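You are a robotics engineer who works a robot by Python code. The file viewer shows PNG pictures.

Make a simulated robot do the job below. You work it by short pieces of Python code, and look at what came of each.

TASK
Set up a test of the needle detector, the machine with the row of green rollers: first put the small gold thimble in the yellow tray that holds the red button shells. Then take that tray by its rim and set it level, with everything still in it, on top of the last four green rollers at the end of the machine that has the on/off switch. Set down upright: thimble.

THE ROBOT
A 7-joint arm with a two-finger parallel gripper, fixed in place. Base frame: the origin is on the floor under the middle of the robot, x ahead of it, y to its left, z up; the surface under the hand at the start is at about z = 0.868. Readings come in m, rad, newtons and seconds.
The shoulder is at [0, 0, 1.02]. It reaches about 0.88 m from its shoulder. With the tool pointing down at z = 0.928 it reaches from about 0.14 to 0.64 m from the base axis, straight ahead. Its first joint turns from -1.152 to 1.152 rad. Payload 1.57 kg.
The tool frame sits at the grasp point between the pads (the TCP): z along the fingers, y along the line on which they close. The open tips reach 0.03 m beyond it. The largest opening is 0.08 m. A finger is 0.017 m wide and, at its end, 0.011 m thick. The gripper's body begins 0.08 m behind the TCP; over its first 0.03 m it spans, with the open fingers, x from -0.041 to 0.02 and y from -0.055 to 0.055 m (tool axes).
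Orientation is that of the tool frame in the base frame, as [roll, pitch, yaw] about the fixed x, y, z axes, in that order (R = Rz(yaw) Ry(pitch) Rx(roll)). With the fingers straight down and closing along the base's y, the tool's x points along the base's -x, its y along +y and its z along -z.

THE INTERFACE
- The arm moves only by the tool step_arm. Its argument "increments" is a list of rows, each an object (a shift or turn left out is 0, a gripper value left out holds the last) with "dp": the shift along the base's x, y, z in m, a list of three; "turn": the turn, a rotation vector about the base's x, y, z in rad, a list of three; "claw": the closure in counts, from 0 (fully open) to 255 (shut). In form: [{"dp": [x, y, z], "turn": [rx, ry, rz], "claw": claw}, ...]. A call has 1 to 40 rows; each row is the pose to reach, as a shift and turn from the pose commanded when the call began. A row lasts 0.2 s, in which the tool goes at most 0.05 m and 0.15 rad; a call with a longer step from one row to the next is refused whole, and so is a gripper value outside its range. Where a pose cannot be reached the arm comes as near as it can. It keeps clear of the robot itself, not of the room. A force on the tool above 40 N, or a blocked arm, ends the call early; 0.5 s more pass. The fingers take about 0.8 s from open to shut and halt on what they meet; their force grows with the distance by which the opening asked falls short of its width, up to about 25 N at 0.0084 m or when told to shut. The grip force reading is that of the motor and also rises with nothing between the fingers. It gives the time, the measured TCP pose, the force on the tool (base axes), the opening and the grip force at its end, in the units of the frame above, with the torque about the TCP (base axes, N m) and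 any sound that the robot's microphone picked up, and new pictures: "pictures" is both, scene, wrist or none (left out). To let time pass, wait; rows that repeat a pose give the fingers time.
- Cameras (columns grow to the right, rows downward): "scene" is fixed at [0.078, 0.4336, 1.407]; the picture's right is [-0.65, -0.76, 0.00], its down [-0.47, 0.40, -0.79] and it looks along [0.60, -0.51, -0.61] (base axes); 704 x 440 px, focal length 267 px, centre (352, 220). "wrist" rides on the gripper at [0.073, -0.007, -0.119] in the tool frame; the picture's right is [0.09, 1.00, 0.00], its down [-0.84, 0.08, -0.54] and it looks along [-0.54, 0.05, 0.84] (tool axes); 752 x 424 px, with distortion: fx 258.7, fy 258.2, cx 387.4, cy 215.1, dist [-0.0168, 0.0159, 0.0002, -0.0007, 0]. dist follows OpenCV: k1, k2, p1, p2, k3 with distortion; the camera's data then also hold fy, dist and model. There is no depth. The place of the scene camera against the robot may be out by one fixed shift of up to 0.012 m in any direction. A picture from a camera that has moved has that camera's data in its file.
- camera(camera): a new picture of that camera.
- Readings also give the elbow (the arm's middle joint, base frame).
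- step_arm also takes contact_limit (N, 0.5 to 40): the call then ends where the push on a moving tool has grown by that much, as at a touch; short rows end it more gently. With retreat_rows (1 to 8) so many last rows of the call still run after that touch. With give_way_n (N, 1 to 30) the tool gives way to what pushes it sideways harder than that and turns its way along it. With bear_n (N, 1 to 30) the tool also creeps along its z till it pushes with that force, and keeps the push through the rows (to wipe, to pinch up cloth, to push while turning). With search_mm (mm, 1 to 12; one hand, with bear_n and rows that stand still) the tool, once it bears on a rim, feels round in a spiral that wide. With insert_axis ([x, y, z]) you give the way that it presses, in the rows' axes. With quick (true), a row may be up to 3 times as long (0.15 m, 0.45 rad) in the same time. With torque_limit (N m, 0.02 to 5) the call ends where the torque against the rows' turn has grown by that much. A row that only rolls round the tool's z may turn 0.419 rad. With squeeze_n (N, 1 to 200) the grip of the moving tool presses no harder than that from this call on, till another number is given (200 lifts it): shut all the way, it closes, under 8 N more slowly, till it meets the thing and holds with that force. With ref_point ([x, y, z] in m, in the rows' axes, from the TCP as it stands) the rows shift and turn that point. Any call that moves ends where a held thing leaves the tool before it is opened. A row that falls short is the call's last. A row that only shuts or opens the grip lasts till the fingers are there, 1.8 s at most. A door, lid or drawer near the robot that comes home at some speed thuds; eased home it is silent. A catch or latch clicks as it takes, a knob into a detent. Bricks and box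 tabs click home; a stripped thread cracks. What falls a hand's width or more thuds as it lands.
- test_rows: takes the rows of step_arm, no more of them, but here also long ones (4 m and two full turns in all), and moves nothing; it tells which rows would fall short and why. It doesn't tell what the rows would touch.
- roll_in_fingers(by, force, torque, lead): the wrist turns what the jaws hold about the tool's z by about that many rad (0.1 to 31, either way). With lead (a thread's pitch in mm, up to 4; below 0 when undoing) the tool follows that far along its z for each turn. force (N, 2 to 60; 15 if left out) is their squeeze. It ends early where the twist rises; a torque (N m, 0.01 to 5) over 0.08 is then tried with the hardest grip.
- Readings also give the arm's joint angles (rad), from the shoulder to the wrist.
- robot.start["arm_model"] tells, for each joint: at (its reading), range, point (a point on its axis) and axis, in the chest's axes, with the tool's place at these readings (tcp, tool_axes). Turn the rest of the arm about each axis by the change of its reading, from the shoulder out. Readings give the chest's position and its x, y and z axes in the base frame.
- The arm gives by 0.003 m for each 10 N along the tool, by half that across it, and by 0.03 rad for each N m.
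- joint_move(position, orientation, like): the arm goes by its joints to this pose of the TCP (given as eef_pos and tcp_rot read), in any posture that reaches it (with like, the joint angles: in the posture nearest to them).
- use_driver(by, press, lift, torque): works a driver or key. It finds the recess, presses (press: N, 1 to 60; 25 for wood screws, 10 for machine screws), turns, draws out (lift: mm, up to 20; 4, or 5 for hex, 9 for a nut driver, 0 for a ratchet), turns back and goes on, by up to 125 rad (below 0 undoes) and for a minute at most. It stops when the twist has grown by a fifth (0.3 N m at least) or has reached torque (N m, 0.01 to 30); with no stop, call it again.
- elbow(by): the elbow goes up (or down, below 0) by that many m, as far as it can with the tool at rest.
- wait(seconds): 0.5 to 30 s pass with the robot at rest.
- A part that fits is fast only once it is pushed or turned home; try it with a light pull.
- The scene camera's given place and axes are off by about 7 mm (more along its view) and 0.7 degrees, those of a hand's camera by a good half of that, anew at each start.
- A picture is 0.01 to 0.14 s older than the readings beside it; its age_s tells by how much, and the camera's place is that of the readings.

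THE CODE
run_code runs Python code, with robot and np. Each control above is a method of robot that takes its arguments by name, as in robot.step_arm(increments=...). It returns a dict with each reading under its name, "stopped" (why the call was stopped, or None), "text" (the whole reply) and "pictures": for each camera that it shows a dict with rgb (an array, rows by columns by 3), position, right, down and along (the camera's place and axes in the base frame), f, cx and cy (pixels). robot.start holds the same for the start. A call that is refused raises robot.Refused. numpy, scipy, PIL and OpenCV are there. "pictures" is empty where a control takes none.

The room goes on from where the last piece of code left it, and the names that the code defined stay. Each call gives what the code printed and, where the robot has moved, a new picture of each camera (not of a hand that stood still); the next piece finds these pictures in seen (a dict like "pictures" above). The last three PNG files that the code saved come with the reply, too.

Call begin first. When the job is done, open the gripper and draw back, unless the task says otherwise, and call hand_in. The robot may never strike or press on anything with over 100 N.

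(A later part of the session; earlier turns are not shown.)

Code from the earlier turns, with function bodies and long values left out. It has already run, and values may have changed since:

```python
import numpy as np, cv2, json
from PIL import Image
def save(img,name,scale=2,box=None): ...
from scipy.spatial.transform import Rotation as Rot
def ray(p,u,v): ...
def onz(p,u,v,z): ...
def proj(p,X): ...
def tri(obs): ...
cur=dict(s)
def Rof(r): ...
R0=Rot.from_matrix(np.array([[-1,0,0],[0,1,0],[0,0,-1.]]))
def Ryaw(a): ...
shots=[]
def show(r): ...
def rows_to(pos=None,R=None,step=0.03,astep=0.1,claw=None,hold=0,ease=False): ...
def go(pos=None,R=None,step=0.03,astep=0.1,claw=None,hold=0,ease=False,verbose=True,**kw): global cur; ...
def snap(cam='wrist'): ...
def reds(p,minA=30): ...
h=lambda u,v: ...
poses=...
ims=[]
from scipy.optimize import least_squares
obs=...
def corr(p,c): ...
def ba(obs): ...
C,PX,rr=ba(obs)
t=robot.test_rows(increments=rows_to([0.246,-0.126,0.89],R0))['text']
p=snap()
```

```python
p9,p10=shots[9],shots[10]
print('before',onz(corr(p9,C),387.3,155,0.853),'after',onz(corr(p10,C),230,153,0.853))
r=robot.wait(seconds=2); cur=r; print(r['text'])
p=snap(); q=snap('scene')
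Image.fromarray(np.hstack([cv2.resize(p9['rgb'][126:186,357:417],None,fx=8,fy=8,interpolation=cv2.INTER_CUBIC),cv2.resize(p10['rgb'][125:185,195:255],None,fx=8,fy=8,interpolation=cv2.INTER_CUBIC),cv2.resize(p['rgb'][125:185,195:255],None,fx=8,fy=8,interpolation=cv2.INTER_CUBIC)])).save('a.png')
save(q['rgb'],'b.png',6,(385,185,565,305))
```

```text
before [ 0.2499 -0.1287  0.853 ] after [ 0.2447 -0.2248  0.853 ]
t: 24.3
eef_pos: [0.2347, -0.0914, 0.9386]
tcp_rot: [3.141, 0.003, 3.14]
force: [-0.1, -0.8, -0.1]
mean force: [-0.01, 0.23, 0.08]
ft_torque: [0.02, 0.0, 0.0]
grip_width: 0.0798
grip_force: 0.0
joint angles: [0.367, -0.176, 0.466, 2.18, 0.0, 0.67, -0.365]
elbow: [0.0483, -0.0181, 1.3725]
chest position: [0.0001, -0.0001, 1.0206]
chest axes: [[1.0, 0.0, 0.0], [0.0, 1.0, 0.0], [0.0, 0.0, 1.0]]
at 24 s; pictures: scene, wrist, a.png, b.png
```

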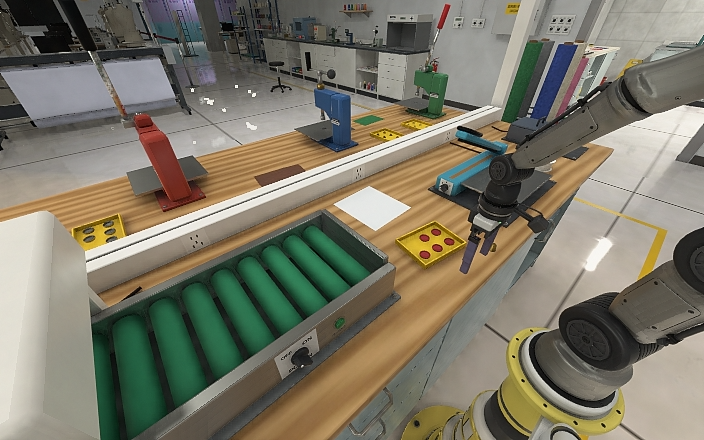

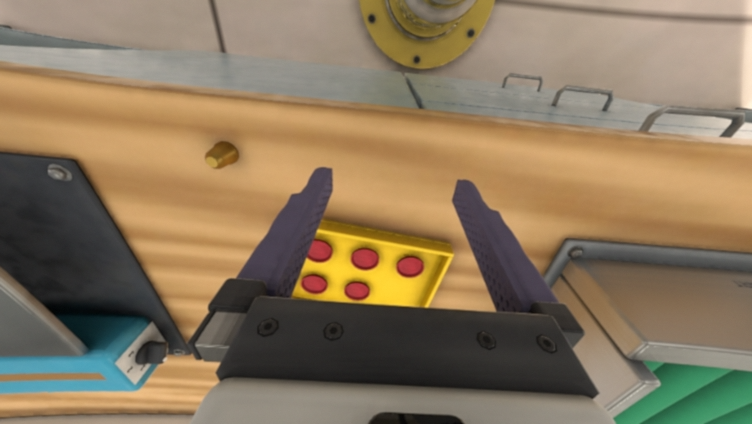

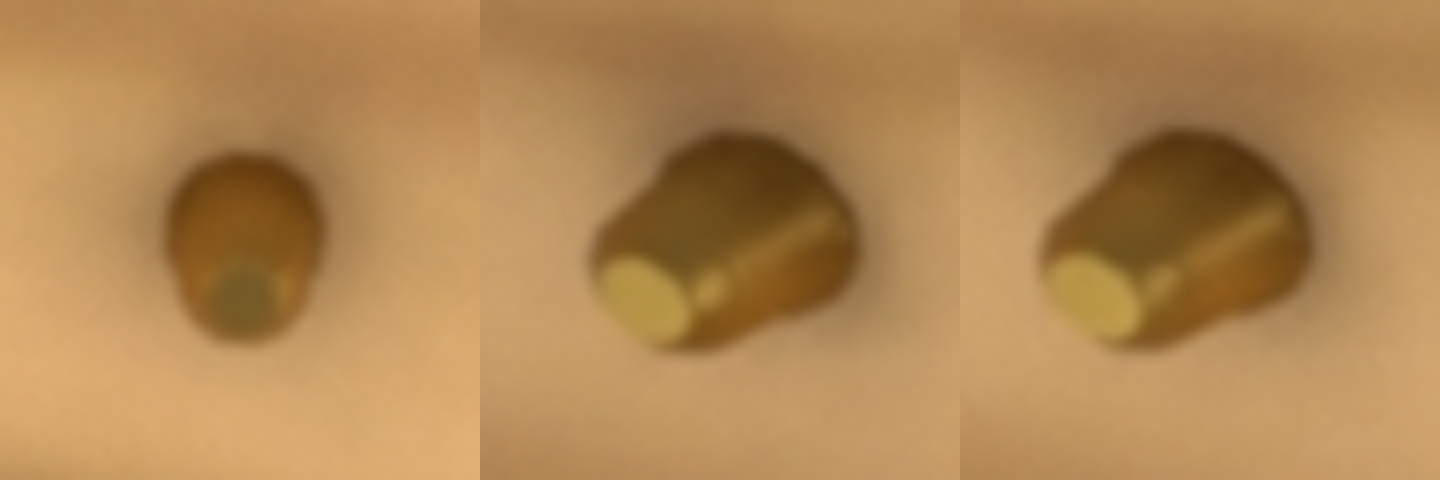

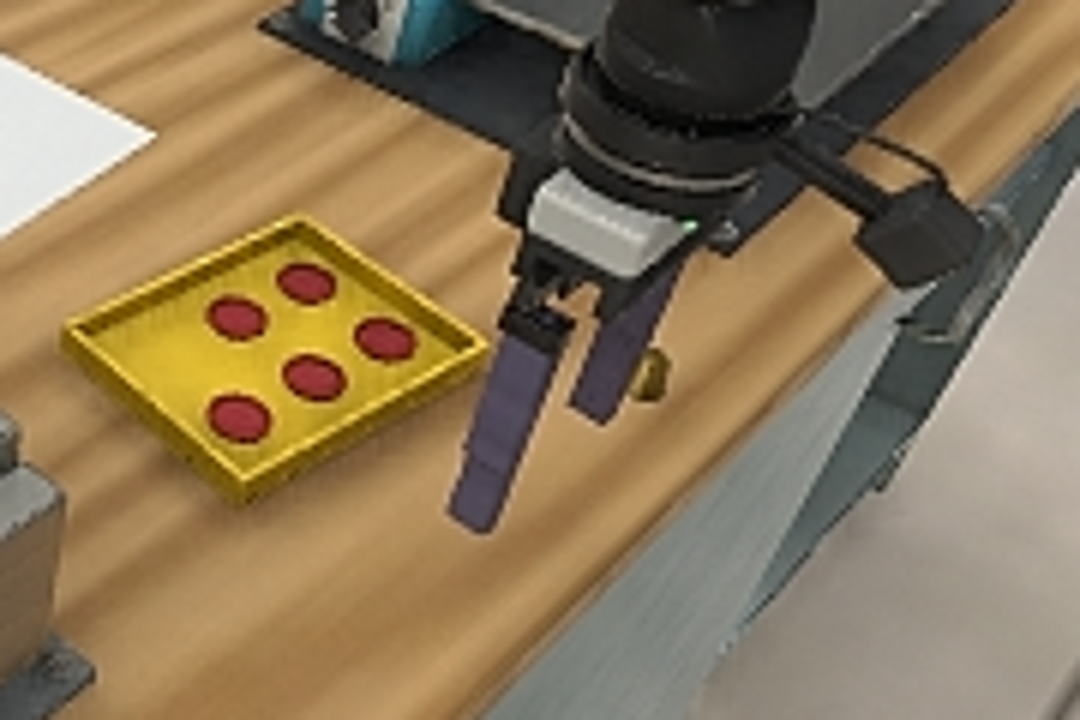

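```python
go([0.245,-0.09,0.905],R0,hold=1); p=snap()
r=go([0.245,-0.09,0.872],R0,step=0.002,contact_limit=2.5)
print(r['text'])
p=snap()
r=robot.wait(seconds=0.6); cur=r; print(r['text'])
go([0.245,-0.09,0.93],R0,hold=1)
```

```text
{'t': 25.1, 'eef_pos': [0.2456, -0.0872, 0.906], 'tcp_rot': [-3.136, -0.007, 3.139], 'force': [-0.3, -0.5, -0.4], 'ft_torque': [0.01, 0.0, -0.01], 'grip_width': 0.0798, 'grip_force': 0.0, 'stopped': None}
{'t': 27.6, 'eef_pos': [0.2462, -0.0874, 0.8902], 'tcp_rot': [-3.141, 0.0, -3.141], 'force': [0.7, 0.0, -0.1], 'ft_torque': [0.0, -0.04, 0.03], 'grip_width': 0.0798, 'grip_force': 0.0, 'stopped': "stopped in row 10: the force on the tool changed by as much as was asked; the commanded pose now lies on the row's line, as far along as the tool got"}
STOPPED t: 27.6
eef_pos: [0.2462, -0.0874, 0.8902]
tcp_rot: [-3.141, 0.0, -3.141]
force: [0.7, 0.0, -0.1]
ft_torque: [0.0, -0.04, 0.03]
grip_width: 0.0798
grip_force: 0.0
joint angles: [0.342, -0.075, 0.567, 2.159, 0.0, 0.49, -0.342]
elbow: [0.0927, -0.0336, 1.3532]
joints allow a turn about the tool's z of: [3.316, -2.618]
chest position: [0.0001, -0.0001, 1.0206]
chest axes: [[1.0, 0.0, 0.0], [0.0, 1.0, 0.0], [0.0, 0.0, 1.0]]
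stopped in row 10: the force on the tool changed by as much as was asked; the commanded pose now lies on the row's line, as far along as the tool got
t: 27.6
eef_pos: [0.2462, -0.0874, 0.8902]
tcp_rot: [-3.141, 0.0, -3.141]
force: [0.7, 0.0, -0.1]
ft_torque: [0.0, -0.04, 0.03]
grip_width: 0.0798
grip_force: 0.0
joint angles: [0.342, -0.075, 0.567, 2.159, 0.0, 0.49, -0.342]
elbow: [0.0927, -0.0336, 1.3532]
joints allow a turn about the tool's z of: [3.316, -2.618]
chest position: [0.0001, -0.0001, 1.0206]
chest axes: [[1.0, 0.0, 0.0], [0.0, 1.0, 0.0], [0.0, 0.0, 1.0]]
stopped in row 10: the force on the tool changed by as much as was asked; the commanded pose now lies on the row's line, as far along as the tool got
t: 28.2
eef_pos: [0.2441, -0.0877, 0.8898]
tcp_rot: [-3.141, 0.0, 3.14]
force: [-0.1, 0.8, 0.7]
mean force: [-0.08, -0.01, -0.2]
ft_torque: [0.01, 0.0, 0.02]
grip_width: 0.0798
grip_force: 0.1
joint angles: [0.344, -0.079, 0.567, 2.162, 0.0, 0.489, -0.344]
elbow: [0.0925, -0.0341, 1.3543]
chest position: [0.0001, -0.0001, 1.0206]
chest axes: [[1.0, 0.0, 0.0], [0.0, 1.0, 0.0], [0.0, 0.0, 1.0]]
{'t': 29.0, 'eef_pos': [0.2449, -0.0898, 0.9312], 'tcp_rot': [-3.141, 0.002, -3.141], 'force': [-0.4, 0.5, -0.2], 'ft_torque': [-0.03, 0.02, 0.02], 'grip_width': 0.0798, 'grip_force': 0.0, 'stopped': None}
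at 29 s; pictures: scene, wrist
```

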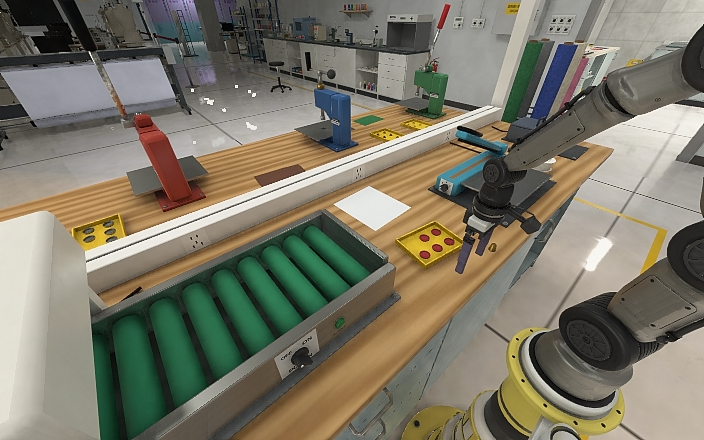

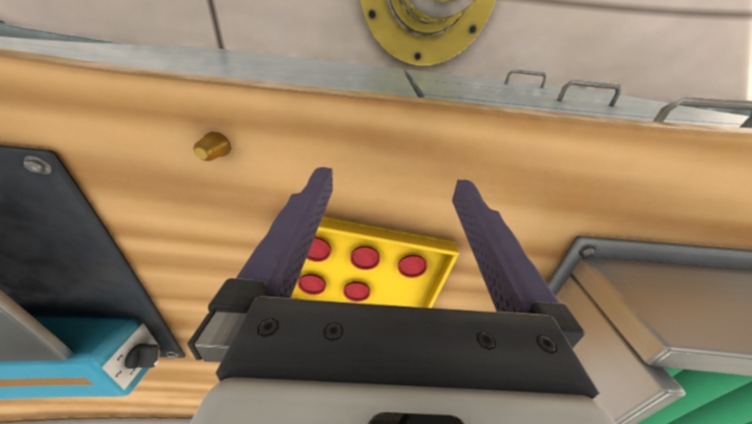

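```python
go([0.245,-0.09,0.897],R0,hold=2,step=0.015)
r=go([0.245,-0.09,0.873],R0,step=0.0015,contact_limit=5,verbose=False)
print(r['text'])
r=robot.wait(seconds=0.6); cur=r; print(r['text'])
p=snap(); save(p['rgb'],'a.png',2)
go([0.245,-0.09,0.93],R0,hold=1)
```

```text
{'t': 30.2, 'eef_pos': [0.2447, -0.0896, 0.8955], 'tcp_rot': [-3.141, 0.0, 3.14], 'force': [-0.8, 0.0, 0.8], 'ft_torque': [0.0, -0.03, 0.01], 'grip_width': 0.0798, 'grip_force': 0.1, 'stopped': None}
STOPPED t: 32.1
eef_pos: [0.2458, -0.0902, 0.8904]
tcp_rot: [-3.141, 0.0, -3.141]
force: [0.0, 0.2, 0.0]
ft_torque: [0.0, 0.0, 0.02]
grip_width: 0.0798
grip_force: 0.1
joint angles: [0.353, -0.072, 0.569, 2.152, 0.0, 0.492, -0.351]
elbow: [0.0952, -0.031, 1.3537]
joints allow a turn about the tool's z of: [3.316, -2.618]
chest position: [0.0001, -0.0001, 1.0206]
chest axes: [[1.0, 0.0, 0.0], [0.0, 1.0, 0.0], [0.0, 0.0, 1.0]]
stopped in row 7: the force on the tool changed by as much as was asked; the commanded pose now lies on the row's line, as far along as the tool got
t: 32.1
eef_pos: [0.2458, -0.0902, 0.8904]
tcp_rot: [-3.141, 0.0, -3.141]
force: [0.0, 0.2, 0.0]
ft_torque: [0.0, 0.0, 0.02]
grip_width: 0.0798
grip_force: 0.1
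joint angles: [0.353, -0.072, 0.569, 2.152, 0.0, 0.492, -0.351]
elbow: [0.0952, -0.031, 1.3537]
joints allow a turn about the tool's z of: [3.316, -2.618]
chest position: [0.0001, -0.0001, 1.0206]
chest axes: [[1.0, 0.0, 0.0], [0.0, 1.0, 0.0], [0.0, 0.0, 1.0]]
stopped in row 7: the force on the tool changed by as much as was asked; the commanded pose now lies on the row's line, as far along as the tool got
t: 32.7
eef_pos: [0.2457, -0.0902, 0.8904]
tcp_rot: [-3.141, 0.0, 3.14]
force: [-0.4, 0.1, 0.3]
mean force: [0.45, -0.22, 0.21]
ft_torque: [0.0, -0.01, 0.02]
grip_width: 0.0798
grip_force: 0.1
joint angles: [0.353, -0.073, 0.569, 2.152, 0.0, 0.492, -0.351]
elbow: [0.0952, -0.031, 1.3537]
chest position: [0.0001, -0.0001, 1.0206]
chest axes: [[1.0, 0.0, 0.0], [0.0, 1.0, 0.0], [0.0, 0.0, 1.0]]
{'t': 33.5, 'eef_pos': [0.2459, -0.0896, 0.9284], 'tcp_rot': [-3.141, 0.0, 3.14], 'force': [-0.1, -0.2, -0.1], 'ft_torque': [-0.01, 0.05, 0.02], 'grip_width': 0.0798, 'grip_force': 0.0, 'stopped': None}
at 34 s; pictures: scene, wrist, a.png
```

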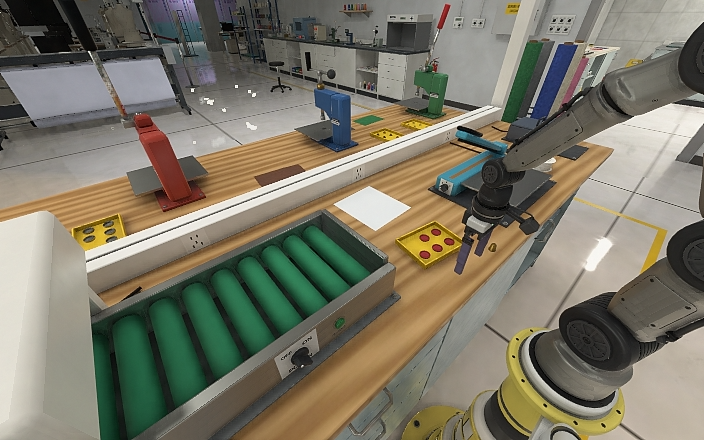

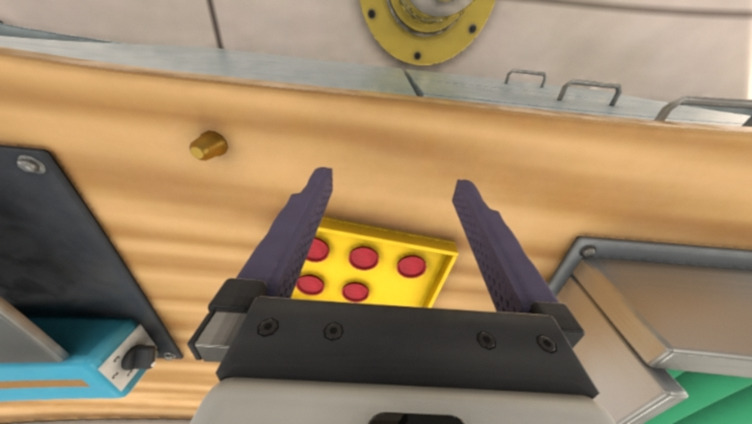

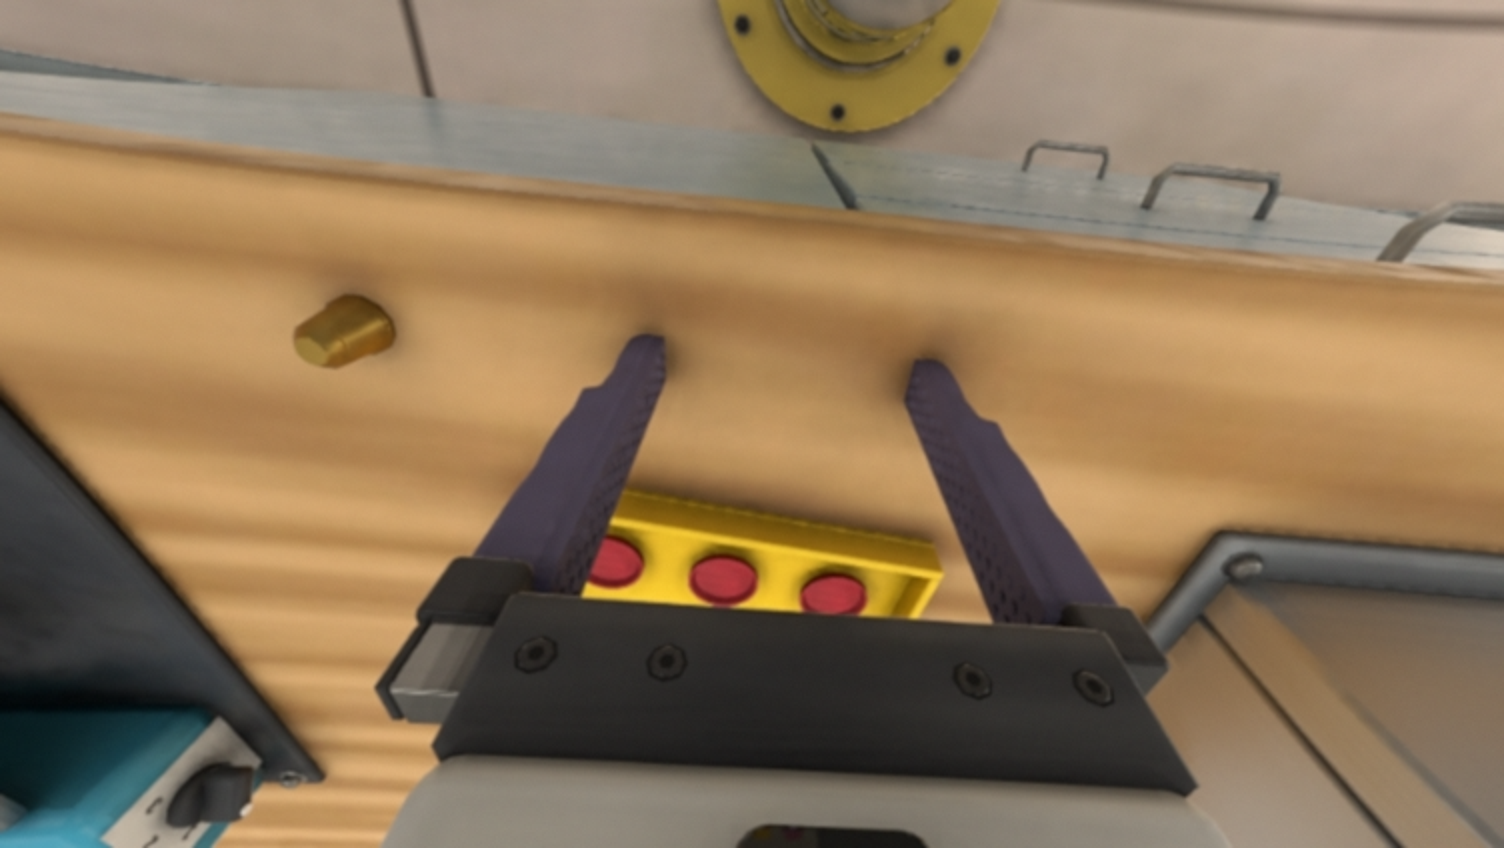

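```python
for i in range(9,len(shots)):
    if shots[i]['cam']=='wrist': print(i,shots[i]['tcp'],[(float(a),float(b),c) for a,b,c in reds(shots[i])])
pl=shots[-1]
def tool2base(p,x): return p['tcp']+Rot.from_euler('xyz',p['rot']).apply(x)
for y in (-0.0399,0.0399):
    for x in (0.0085,-0.0085):
        print(x,y,proj(pl,tool2base(pl,[x,y,0.03])),proj(corr(pl,C),tool2base(pl,[x,y,0.03])))
save(pl['rgb'],'a.png',8,(295,155,485,235))
```

```text
9 [ 0.2399 -0.1259  0.9703] [(355.63, 230.75, 358), (398.3, 238.58, 331), (439.16, 246.22, 315), (349.05, 263.46, 270), (388.16, 269.98, 247)]
10 [ 0.2348 -0.0915  0.9386] [(319.19, 250.4, 349), (364.72, 258.11, 379), (409.77, 266.01, 348), (313.82, 283.47, 303), (356.64, 290.12, 275)]
11 [ 0.2347 -0.0914  0.9386] [(319.06, 250.6, 348), (364.48, 258.21, 384), (409.72, 266.14, 353), (313.61, 283.56, 307), (356.51, 290.37, 280)]
13 [ 0.2456 -0.0872  0.906 ] [(310.41, 269.02, 347), (360.13, 276.8, 487), (412.08, 285.64, 449), (301.6, 297.08, 40)]
14 [ 0.2462 -0.0874  0.8902] [(305.53, 282.1, 353), (357.62, 290.11, 559), (413.01, 297.72, 453)]
15 [ 0.2457 -0.0902  0.8904] [(307.64, 280.87, 405), (361.21, 289.0, 529), (416.4, 297.52, 457)]
0.0085 -0.0399 [[324.0409 165.9439]] [[332.6503 165.8828]]
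-0.0085 -0.0399 [[325.0601 190.5454]] [[333.0231 190.5093]]
0.0085 0.0399 [[452.2273 177.0686]] [[460.224 177.635]]
-0.0085 0.0399 [[446.4021 200.4838]] [[453.8794 200.9967]]
at 34 s; pictures: a.png
```

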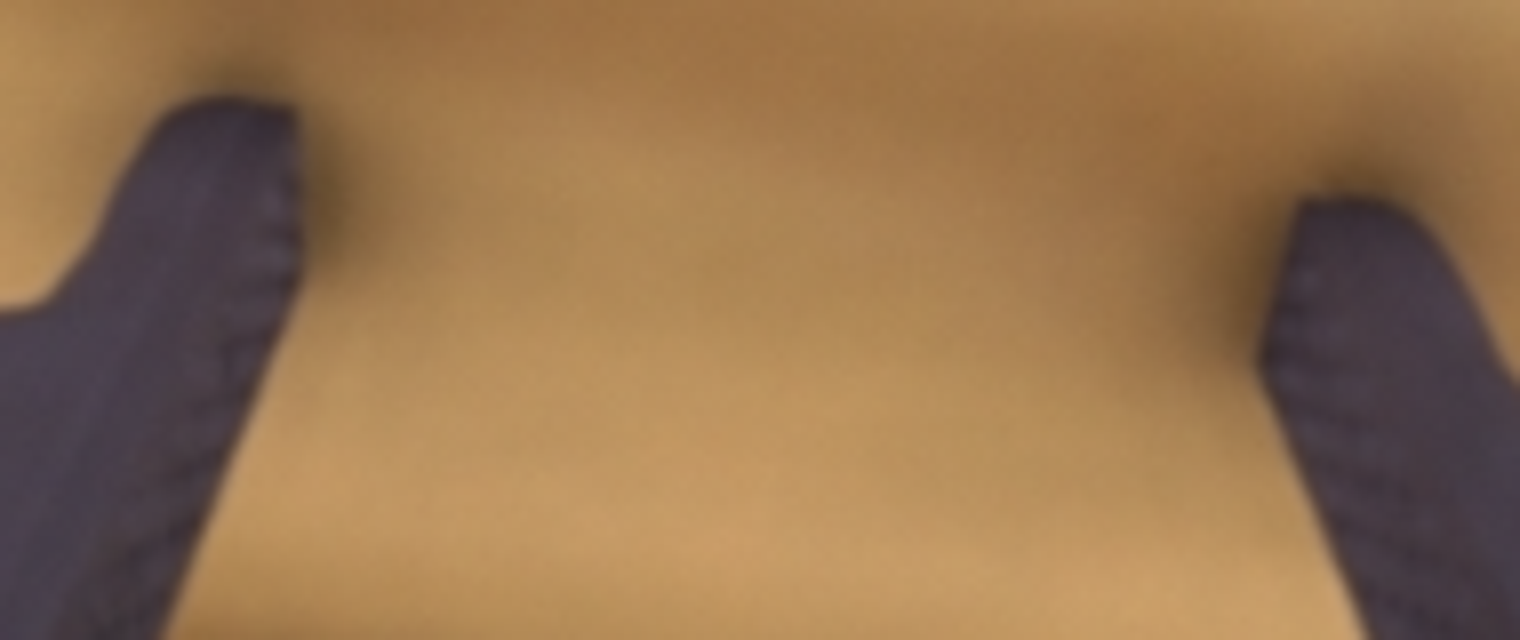

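```python
obs['A'].update({9:(355.63,230.75)})
obs['B'].update({9:(398.3,238.58),10:(364.72,258.11),11:(364.48,258.21),13:(360.13,276.8),14:(357.62,290.11),15:(361.21,289.0)})
obs['C'].update({9:(439.16,246.22),10:(409.77,266.01),11:(409.72,266.14),13:(412.08,285.64),14:(413.01,297.72),15:(416.4,297.52)})
obs['D'].update({9:(349.05,263.46),10:(313.82,283.47),11:(313.61,283.56)})
obs['E'].update({9:(388.16,269.98),10:(356.64,290.12),11:(356.51,290.37)})
C,PX,rr=ba(obs)
print(np.round(rr.fun*0.4,1))
for y in (-0.0399,0.0399):
    for x in (0.0075,-0.0075):
        print(x,y,proj(corr(pl,C),tool2base(pl,[x,y,0.03])))
go([0.24,-0.16,0.945],R0,hold=2);p=snap()
go([0.243,-0.226,0.93],R0,hold=3);p=snap(); save(p['rgb'],'a.png',2)
print(len(shots)-1)
```

```text
c [-0.0034 -0.0005 -0.0009 -0.0008 -0.0042 -0.0045] [0.0003 0.0023 0.0035 0.0026 0.0011 0.001 ] rms px 0.49146517965056713
A [ 0.3365 -0.1521  0.8576] [ 0.3351 -0.1555  0.8624] [0.0003 0.0003 0.0041]
B [ 0.3419 -0.1039  0.8614] [ 0.3417 -0.108   0.8624] [0.0003 0.0002 0.0041]
C [ 0.3485 -0.0565  0.8613] [ 0.3482 -0.0606  0.8621] [0.0003 0.0002 0.0041]
D [ 0.3861 -0.1589  0.8591] [ 0.3845 -0.1624  0.8623] [0.0004 0.0003 0.0041]
E [ 0.3917 -0.1109  0.8601] [ 0.3914 -0.1149  0.8617] [0.0003 0.0003 0.0041]
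[-0.  -0.2  0.3  0.7 -0.5 -0.2 -0.2  0.5 -0.2  0.2  1.2 -0.  -0.2 -0.4
 -0.3 -0.2 -0.5 -0.  -0.2 -0.1  0.1  0.8 -0.4 -0.1 -0.3  0.8  0.1  0.2
  1.  -0.9  1.   0.1 -0.1 -0.5  0.  -0.2 -0.5  0.2  0.3  0.2  0.4  0.2
 -0.4  0.3  0.7 -1.  -0.6 -1.6 -0.2 -0.1  0.2  0.8 -0.5 -0.1 -0.3  0.9
  0.2  0.3  0.9 -0.9  0.9  0.2 -0.  -0.4  0.1  0.  -0.5  0.1  0.4  0.1
  0.4  0.  -0.3  0.2  0.5 -0.1 -0.6 -1.4 -0.1 -0.3  0.3  0.6 -0.5  0.1
  0.9 -0.  -0.3 -0.2 -0.3  0.1 -0.7 -0.1  0.1  0.   0.2  0.  -0.  -0.3
  0.3  0.7 -0.4 -0.2 -0.4  0.7 -0.1  0.2  0.7 -1.3  0.9 -0.   0.  -0.3
  0.   0.  -0.6  0.   0.4  0.1  0.4 -0.1 -0.3 -0.1 -0.1 -0.  -0.2 -0.3]
0.0075 -0.0399 [[331.2255 168.1688]]
-0.0075 -0.0399 [[331.7494 189.6967]]
0.0075 0.0399 [[458.1516 179.6314]]
-0.0075 0.0399 [[452.6997 200.1355]]
{'t': 34.6, 'eef_pos': [0.241, -0.1608, 0.9474], 'tcp_rot': [3.136, 0.001, -3.137], 'force': [0.7, 0.3, -0.2], 'ft_torque': [0.01, 0.05, -0.01], 'grip_width': 0.0798, 'grip_force': 0.2, 'stopped': None}
{'t': 35.9, 'eef_pos': [0.242, -0.225, 0.9282], 'tcp_rot': [3.141, -0.007, -3.136], 'force': [-0.3, 0.2, 0.7], 'ft_torque': [0.01, -0.03, -0.02], 'grip_width': 0.0798, 'grip_force': 0.0, 'stopped': None}
17
at 36 s; pictures: scene, wrist, a.png
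```

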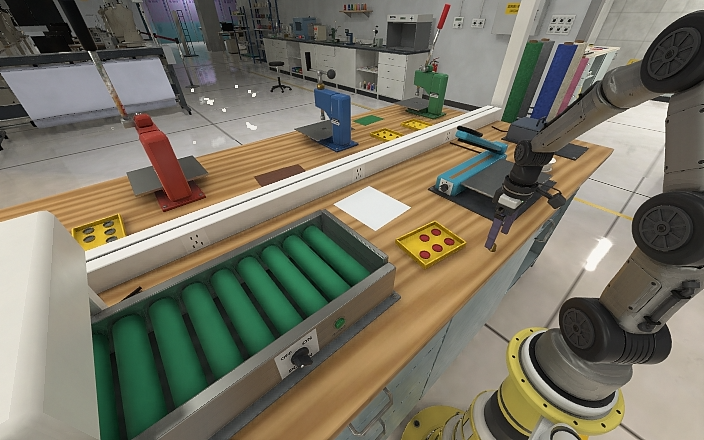

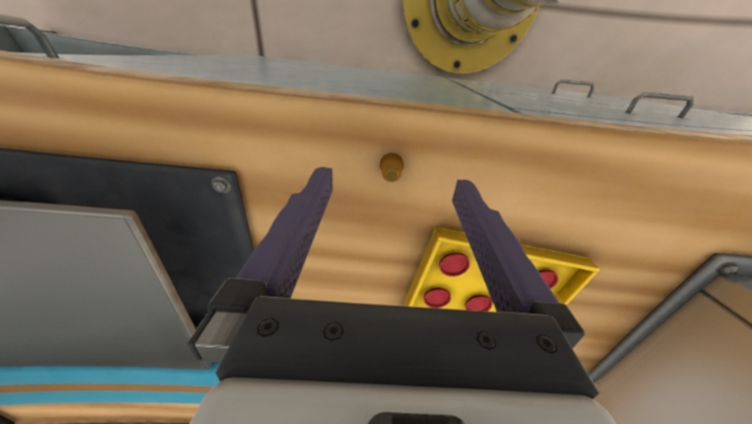

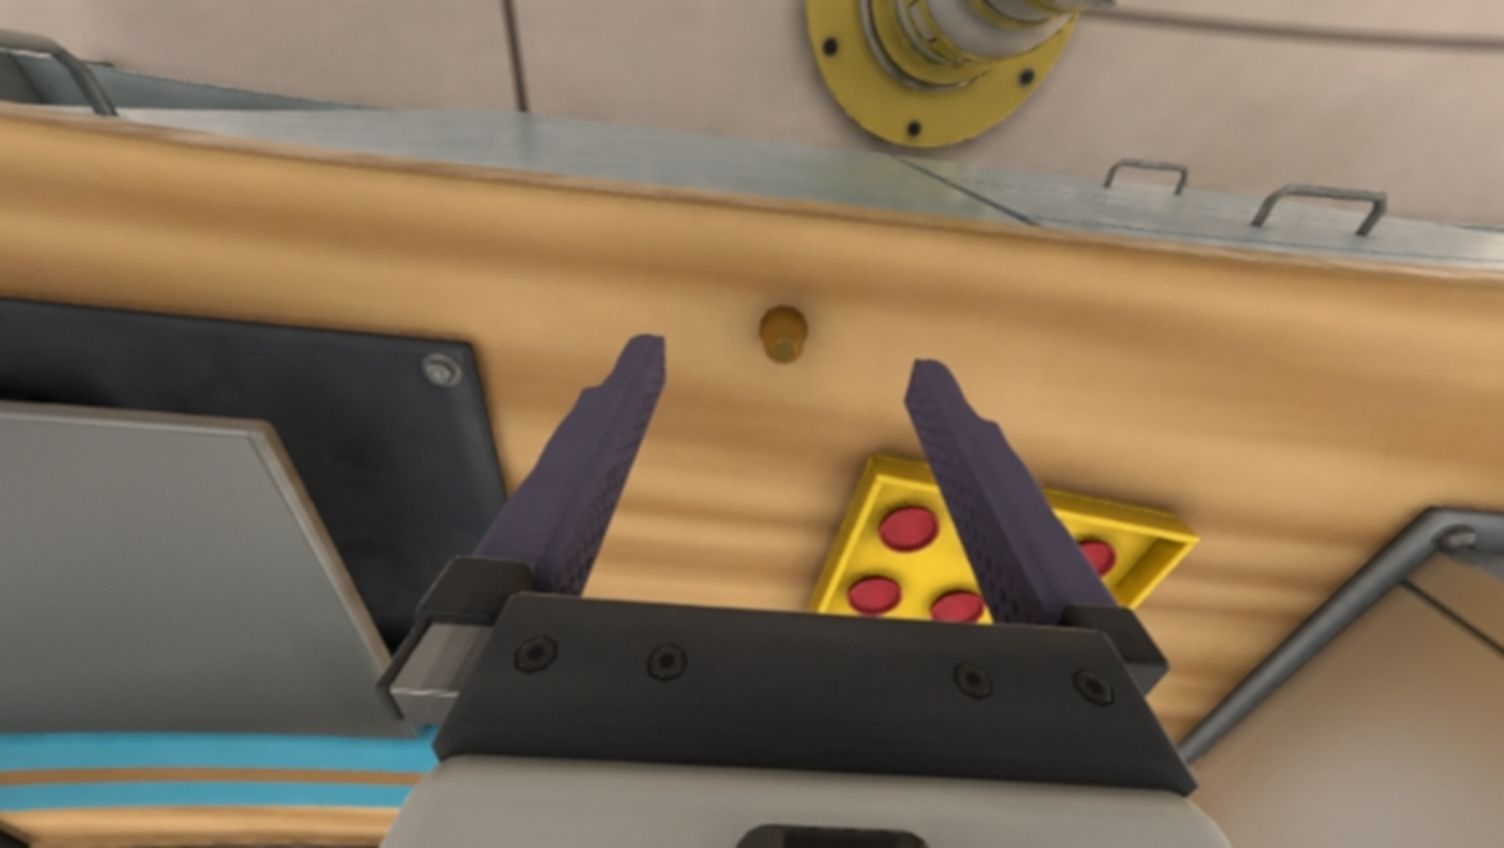

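```python
from PIL import ImageDraw
def crop(p,c,hw=25,k=10,pts=None):
    x0=int(round(c[0]))-hw; y0=int(round(c[1]))-hw
    im=Image.fromarray(p['rgb']).crop((x0,y0,x0+2*hw,y0+2*hw)).resize((2*hw*k,2*hw*k),Image.BICUBIC)
    d=ImageDraw.Draw(im); d.text((3,3),f'{x0},{y0}',fill=(255,255,255))
    if pts is not None:
        for u,v in pts:
            a,b=(u-x0+0.5)*k,(v-y0+0.5)*k; d.ellipse((a-1.5,b-1.5,a+1.5,b+1.5),fill=(0,255,255))
    return np.array(im)
def circ(c,r,z,n=24):
    a=np.linspace(0,2*np.pi,n,endpoint=False); return np.stack([c[0]+r*np.cos(a),c[1]+r*np.sin(a),np.full(n,z)],1)
tiles=[]
for i in (11,13,15,16,17):
    q=corr(shots[i],C); c=proj(q,[0.243,-0.226,0.868])[0]
    tiles.append(crop(q,c,30,8))
tiles.append(np.zeros_like(tiles[0]))
Image.fromarray(np.vstack([np.hstack(tiles[:3]),np.hstack(tiles[3:])])).save('a.png')
feat={'paper near+':{0:h(508,386),2:h(786,468),3:(419.5,247.5),5:(269.5,129),6:(420,226),7:(530.5,167.5),8:(554.5,35)},
'paper near-':{0:h(332,380),1:h(460,417),4:(198.5,112.5),7:(426,239),8:(497.5,185.5)},
'tn-':{0:h(248,131),1:h(422,164),2:h(604,208),3:(317.5,91),6:(323.5,66),7:(335.5,115),8:(338.5,140)},
'tn+':{0:h(479,183),1:h(651,214),2:h(834,261),3:(460,125.5),4:(433,134.5),5:(424.5,147.5),6:(459.5,100.5),7:(465.5,21),10:h(907,510),15:h(943,573),17:h(1199,539)},
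'tf+':{0:h(482,321),2:h(794,405),3:(429,211.5),4:(352,181.5),5:(328.5,132),6:(430,188),7:(506.5,125.5),8:(489,22),9:h(888,607)},
'tf-':{0:h(293,283),1:h(441,320),2:h(597,366),4:(262,62.5),6:(315.5,164),7:(392,191),8:(429,165.5),9:h(642,570)}}
TP={}
for k,v in feat.items():
    X,e=tri([(corr(shots[i],C),*q) for i,q in v.items()]); TP[k]=X; print(k,X,e)
```

```text
paper near+ [ 0.5157 -0.0354  0.852 ] [0.0009, 0.0005, 0.002, 0.0025, 0.0012, 0.0012, 0.001]
paper near- [ 0.5239 -0.2152  0.8527] [0.0005, 0.0015, 0.0009, 0.0005, 0.0006]
tn- [ 0.298  -0.1807  0.8696] [0.0001, 0.001, 0.0006, 0.0007, 0.0006, 0.0011, 0.0012]
tn+ [ 0.3192 -0.0213  0.8692] [0.0059, 0.0037, 0.001, 0.001, 0.0014, 0.0014, 0.0014, 0.0026, 0.003, 0.0033, 0.0021]
tf+ [ 0.4367 -0.0372  0.8693] [0.0005, 0.0007, 0.002, 0.0012, 0.0014, 0.0004, 0.0011, 0.0021, 0.0002]
tf- [ 0.415  -0.1951  0.8718] [0.0005, 0.0012, 0.0008, 0.0003, 0.001, 0.0008, 0.0006, 0.0008]
at 36 s; pictures: a.png
```

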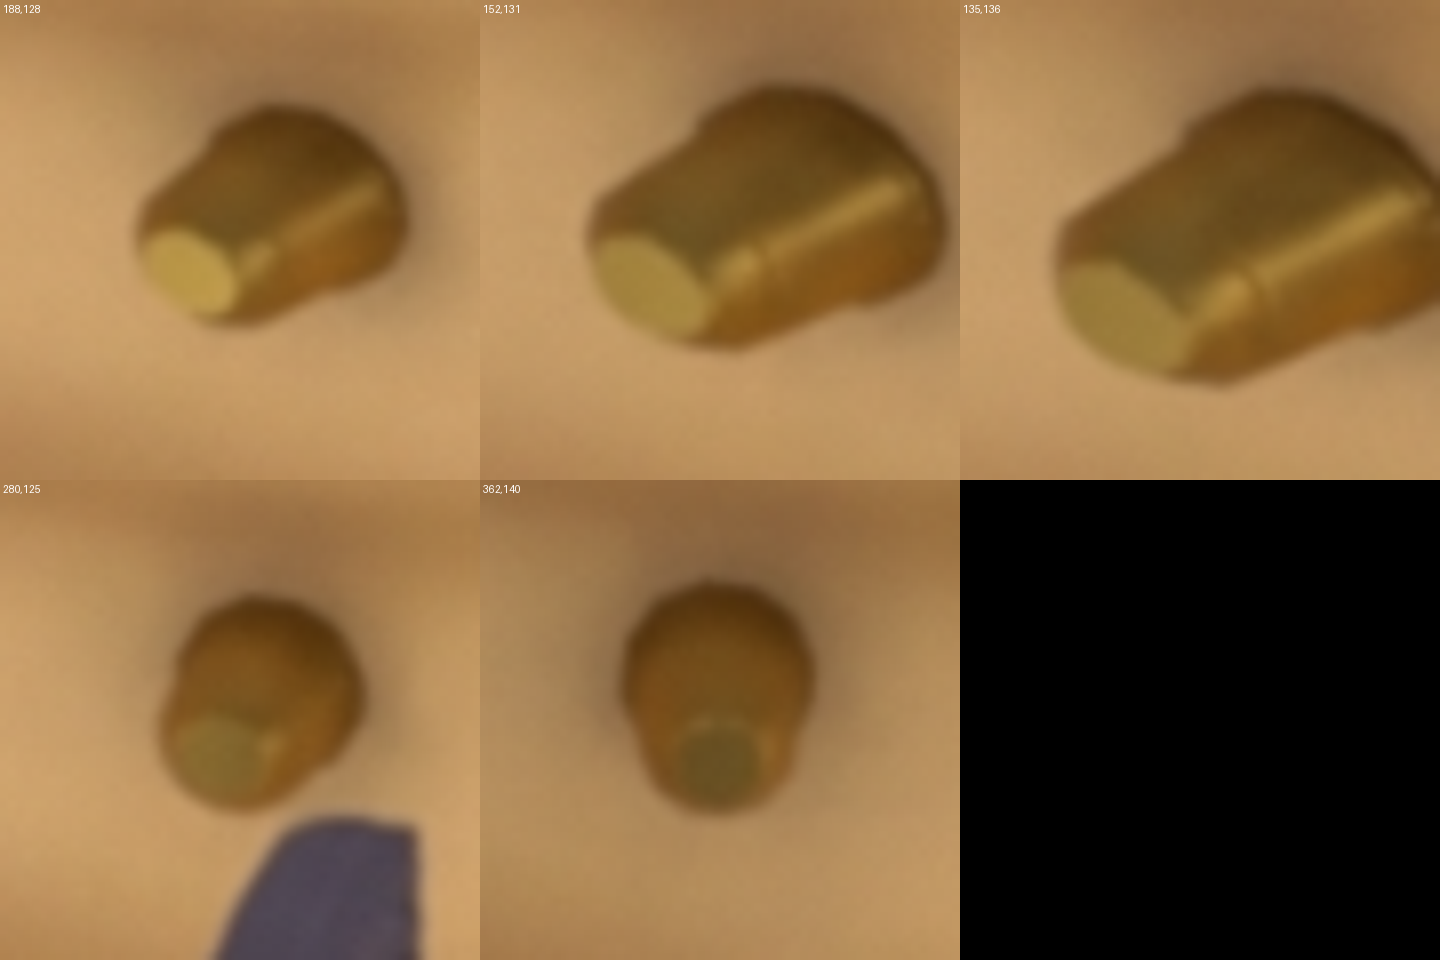

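```python
top={11:(211.25,161.5),13:(173,166.4),15:(155.4,175.25),16:(307,159.1),17:(391.4,175.1)}
TH,e=tri([(corr(shots[i],C),*q) for i,q in top.items()]); print(TH,e)
zb=0.856
tiles=[]
for i in (11,13,15,16,17):
    q=corr(shots[i],C); c=proj(q,[TH[0],TH[1],0.866])[0]
    pts=np.vstack([proj(q,circ(TH,0.0035,TH[2])),proj(q,circ(TH,0.0095,zb,40)),proj(q,circ(TH,0.0065,TH[2]-0.004))])
    tiles.append(crop(q,c,30,8,pts))
tiles.append(np.zeros_like(tiles[0]))
Image.fromarray(np.vstack([np.hstack(tiles[:3]),np.hstack(tiles[3:])])).save('a.png')
```

```text
[ 0.2436 -0.2261  0.876 ] [0.0008, 0.0003, 0.0014, 0.0004, 0.0001]
at 36 s; pictures: a.png
```

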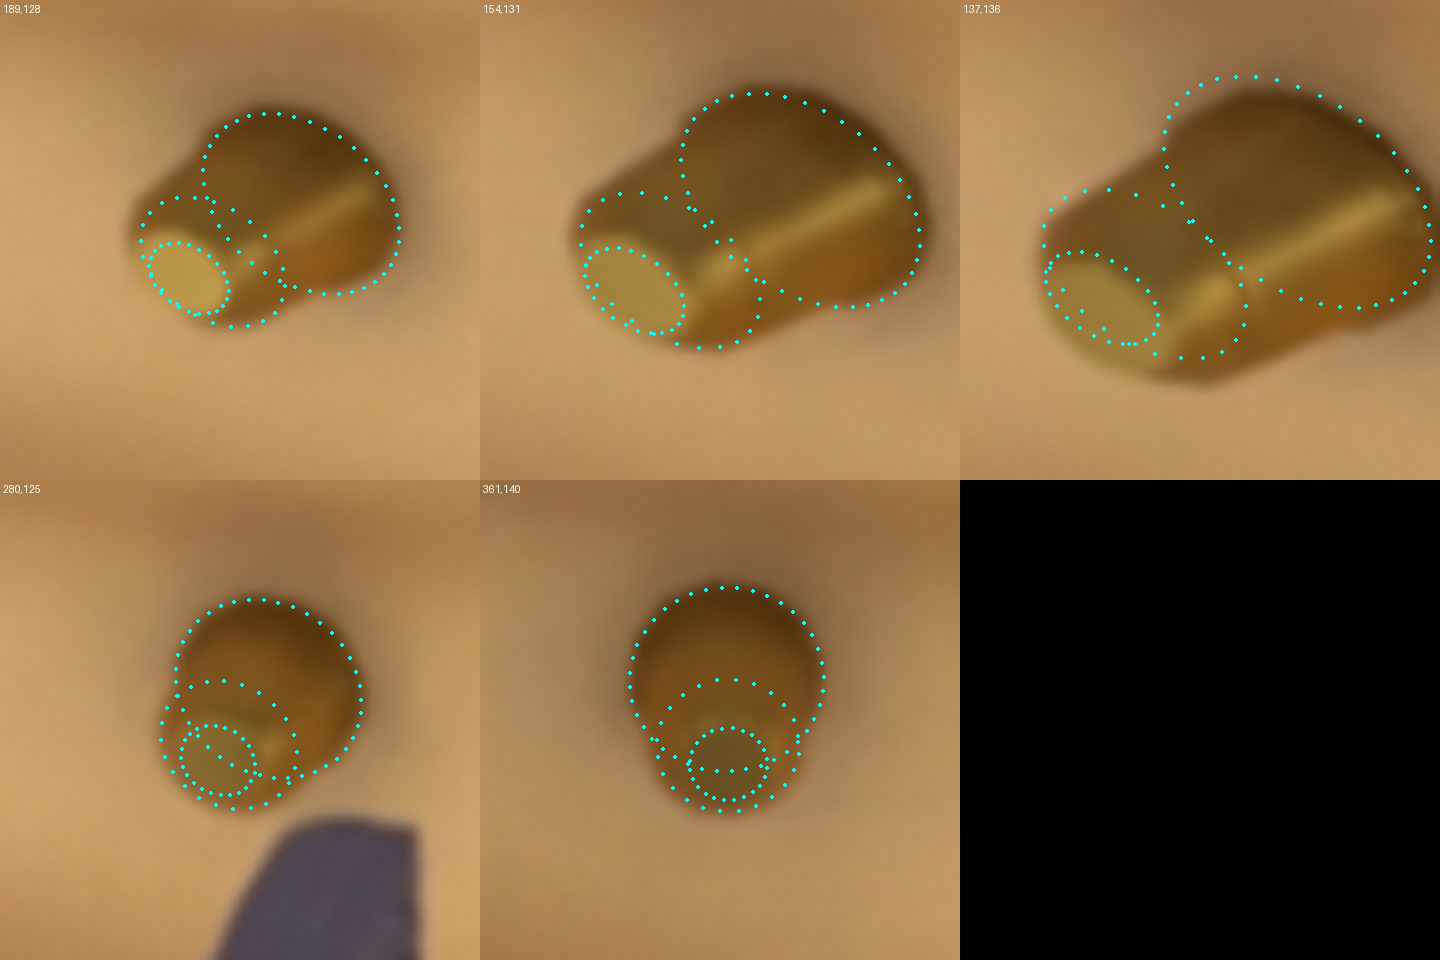

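```python
def settle(pos,R,tol=0.0007,n=3,**kw):
    for _ in range(n):
        e=np.linalg.norm(np.array(pos)-np.array(cur['eef_pos'])); a=np.linalg.norm((R*Rof(cur).inv()).as_rotvec())
        if e<tol and a<0.005: break
        go(pos,R,hold=2,verbose=False,**kw)
    show(cur)
def cl(w): return int(round(255*(1-w/0.08)))
G=np.array([0.2434,-0.2261])
go([*G,0.905],R0,step=0.008,claw=cl(0.05),hold=2)
settle([*G,0.905],R0)
go([*G,0.8945],R0,step=0.003,hold=2,contact_limit=6)
settle([*G,0.8945],R0)
p=snap(); q=corr(p,C)
pts=np.vstack([proj(q,circ(TH,0.0035,TH[2])),proj(q,circ(TH,0.0095,0.855,40))])
Image.fromarray(crop(q,(393,185),70,6,pts)).save('a.png')
```

```text
{'t': 37.0, 'eef_pos': [0.2437, -0.2268, 0.9054], 'tcp_rot': [-3.135, -0.001, 3.139], 'force': [-0.8, 0.3, -0.4], 'ft_torque': [-0.02, -0.01, -0.02], 'grip_width': 0.0499, 'grip_force': 0.0, 'stopped': None}
{'t': 39.1, 'eef_pos': [0.245, -0.2262, 0.9045], 'tcp_rot': [3.137, -0.003, -3.135], 'force': [-0.1, 0.2, 0.0], 'ft_torque': [-0.03, 0.0, 0.03], 'grip_width': 0.0499, 'grip_force': 0.1, 'stopped': None}
{'t': 40.5, 'eef_pos': [0.242, -0.2269, 0.8952], 'tcp_rot': [-3.134, 0.001, 3.137], 'force': [0.4, 0.2, -0.2], 'ft_torque': [0.0, -0.01, 0.01], 'grip_width': 0.0499, 'grip_force': 0.1, 'stopped': None}
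{'t': 42.6, 'eef_pos': [0.243, -0.2275, 0.8955], 'tcp_rot': [-3.135, -0.001, -3.137], 'force': [-0.2, 1.3, 0.4], 'ft_torque': [-0.03, -0.05, 0.0], 'grip_width': 0.0499, 'grip_force': 0.1, 'stopped': None}
at 43 s; pictures: scene, wrist, a.png
```

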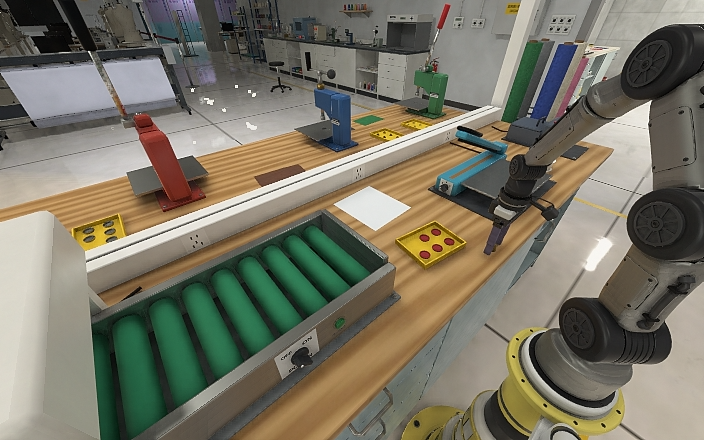

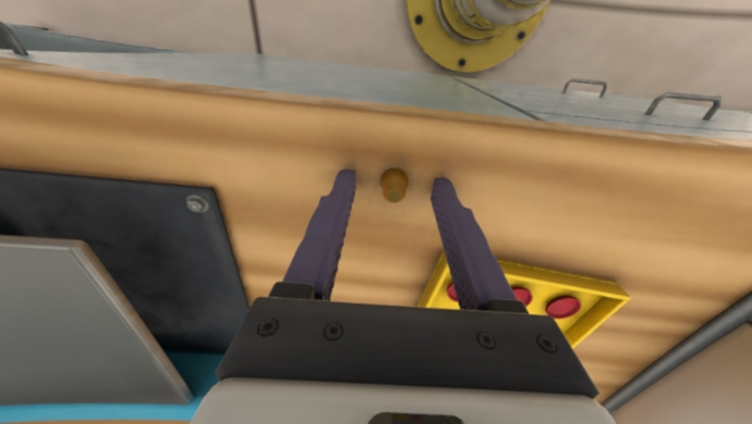

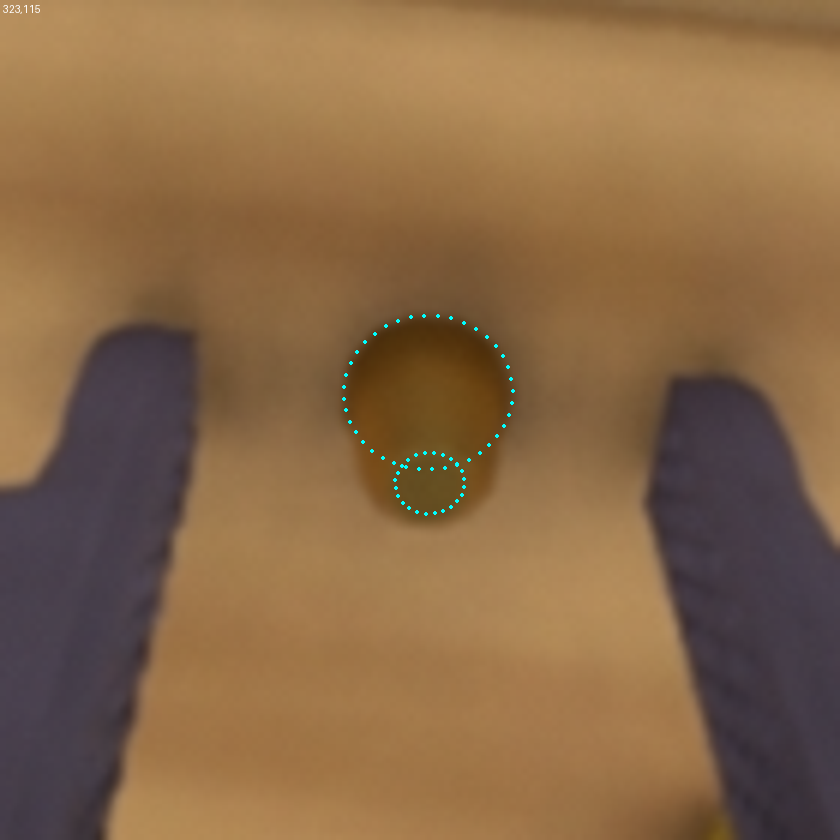

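```python
def rel(dp=(0,0,0),turn=(0,0,0),n=1,hold=0,claw=None,ease=False,verbose=True,**kw):
    global cur
    rows=[]
    for i in range(1,n+1):
        f=i/n
        if ease: f=0.5-0.5*np.cos(np.pi*f)
        row={'dp':(np.array(dp,float)*f).tolist(),'turn':(np.array(turn,float)*f).tolist()}
        if claw is not None: row['claw']=claw
        rows.append(row)
    rows+=[dict(rows[-1]) for _ in range(hold)]
    r=robot.step_arm(increments=rows,**kw); cur=r
    if verbose: show(r)
    if r['stopped']: print('STOPPED',r['text'])
    return r
rel((0.0002,0.0007,-0.0018),(-0.003,0,0),n=2,hold=2)
rel(claw=cl(0.028),hold=2)
rel(claw=255,hold=6,squeeze_n=9)
zg=cur['eef_pos'][2]
p1=snap()
rel((0,0,0.03),n=6,hold=2,ease=True)
p2=snap()
Image.fromarray(np.hstack([crop(p1,(393,185),50,7),crop(p2,(393,185),50,7)])).save('a.png')
```

```text
{'t': 43.5, 'eef_pos': [0.2436, -0.2259, 0.8938], 'tcp_rot': [-3.135, -0.001, -3.137], 'force': [0.6, 0.0, -0.3], 'ft_torque': [0.02, -0.02, 0.0], 'grip_width': 0.0499, 'grip_force': 0.0, 'stopped': None}
{'t': 44.5, 'eef_pos': [0.2436, -0.226, 0.8938], 'tcp_rot': [-3.135, -0.001, -3.137], 'force': [-0.4, 0.1, 0.5], 'ft_torque': [0.01, -0.01, 0.0], 'grip_width': 0.0279, 'grip_force': 0.2, 'stopped': None}
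{'t': 46.9, 'eef_pos': [0.2436, -0.226, 0.8938], 'tcp_rot': [-3.135, -0.001, -3.137], 'force': [0.4, 0.5, 0.3], 'ft_torque': [0.03, 0.0, -0.04], 'grip_width': 0.018, 'grip_force': 7.4, 'stopped': None}
{'t': 48.6, 'eef_pos': [0.2426, -0.2257, 0.9241], 'tcp_rot': [-3.135, -0.001, -3.137], 'force': [0.0, -0.9, -0.5], 'ft_torque': [-0.01, 0.02, 0.04], 'grip_width': 0.018, 'grip_force': 7.5, 'stopped': None}
at 49 s; pictures: scene, wrist, a.png
```

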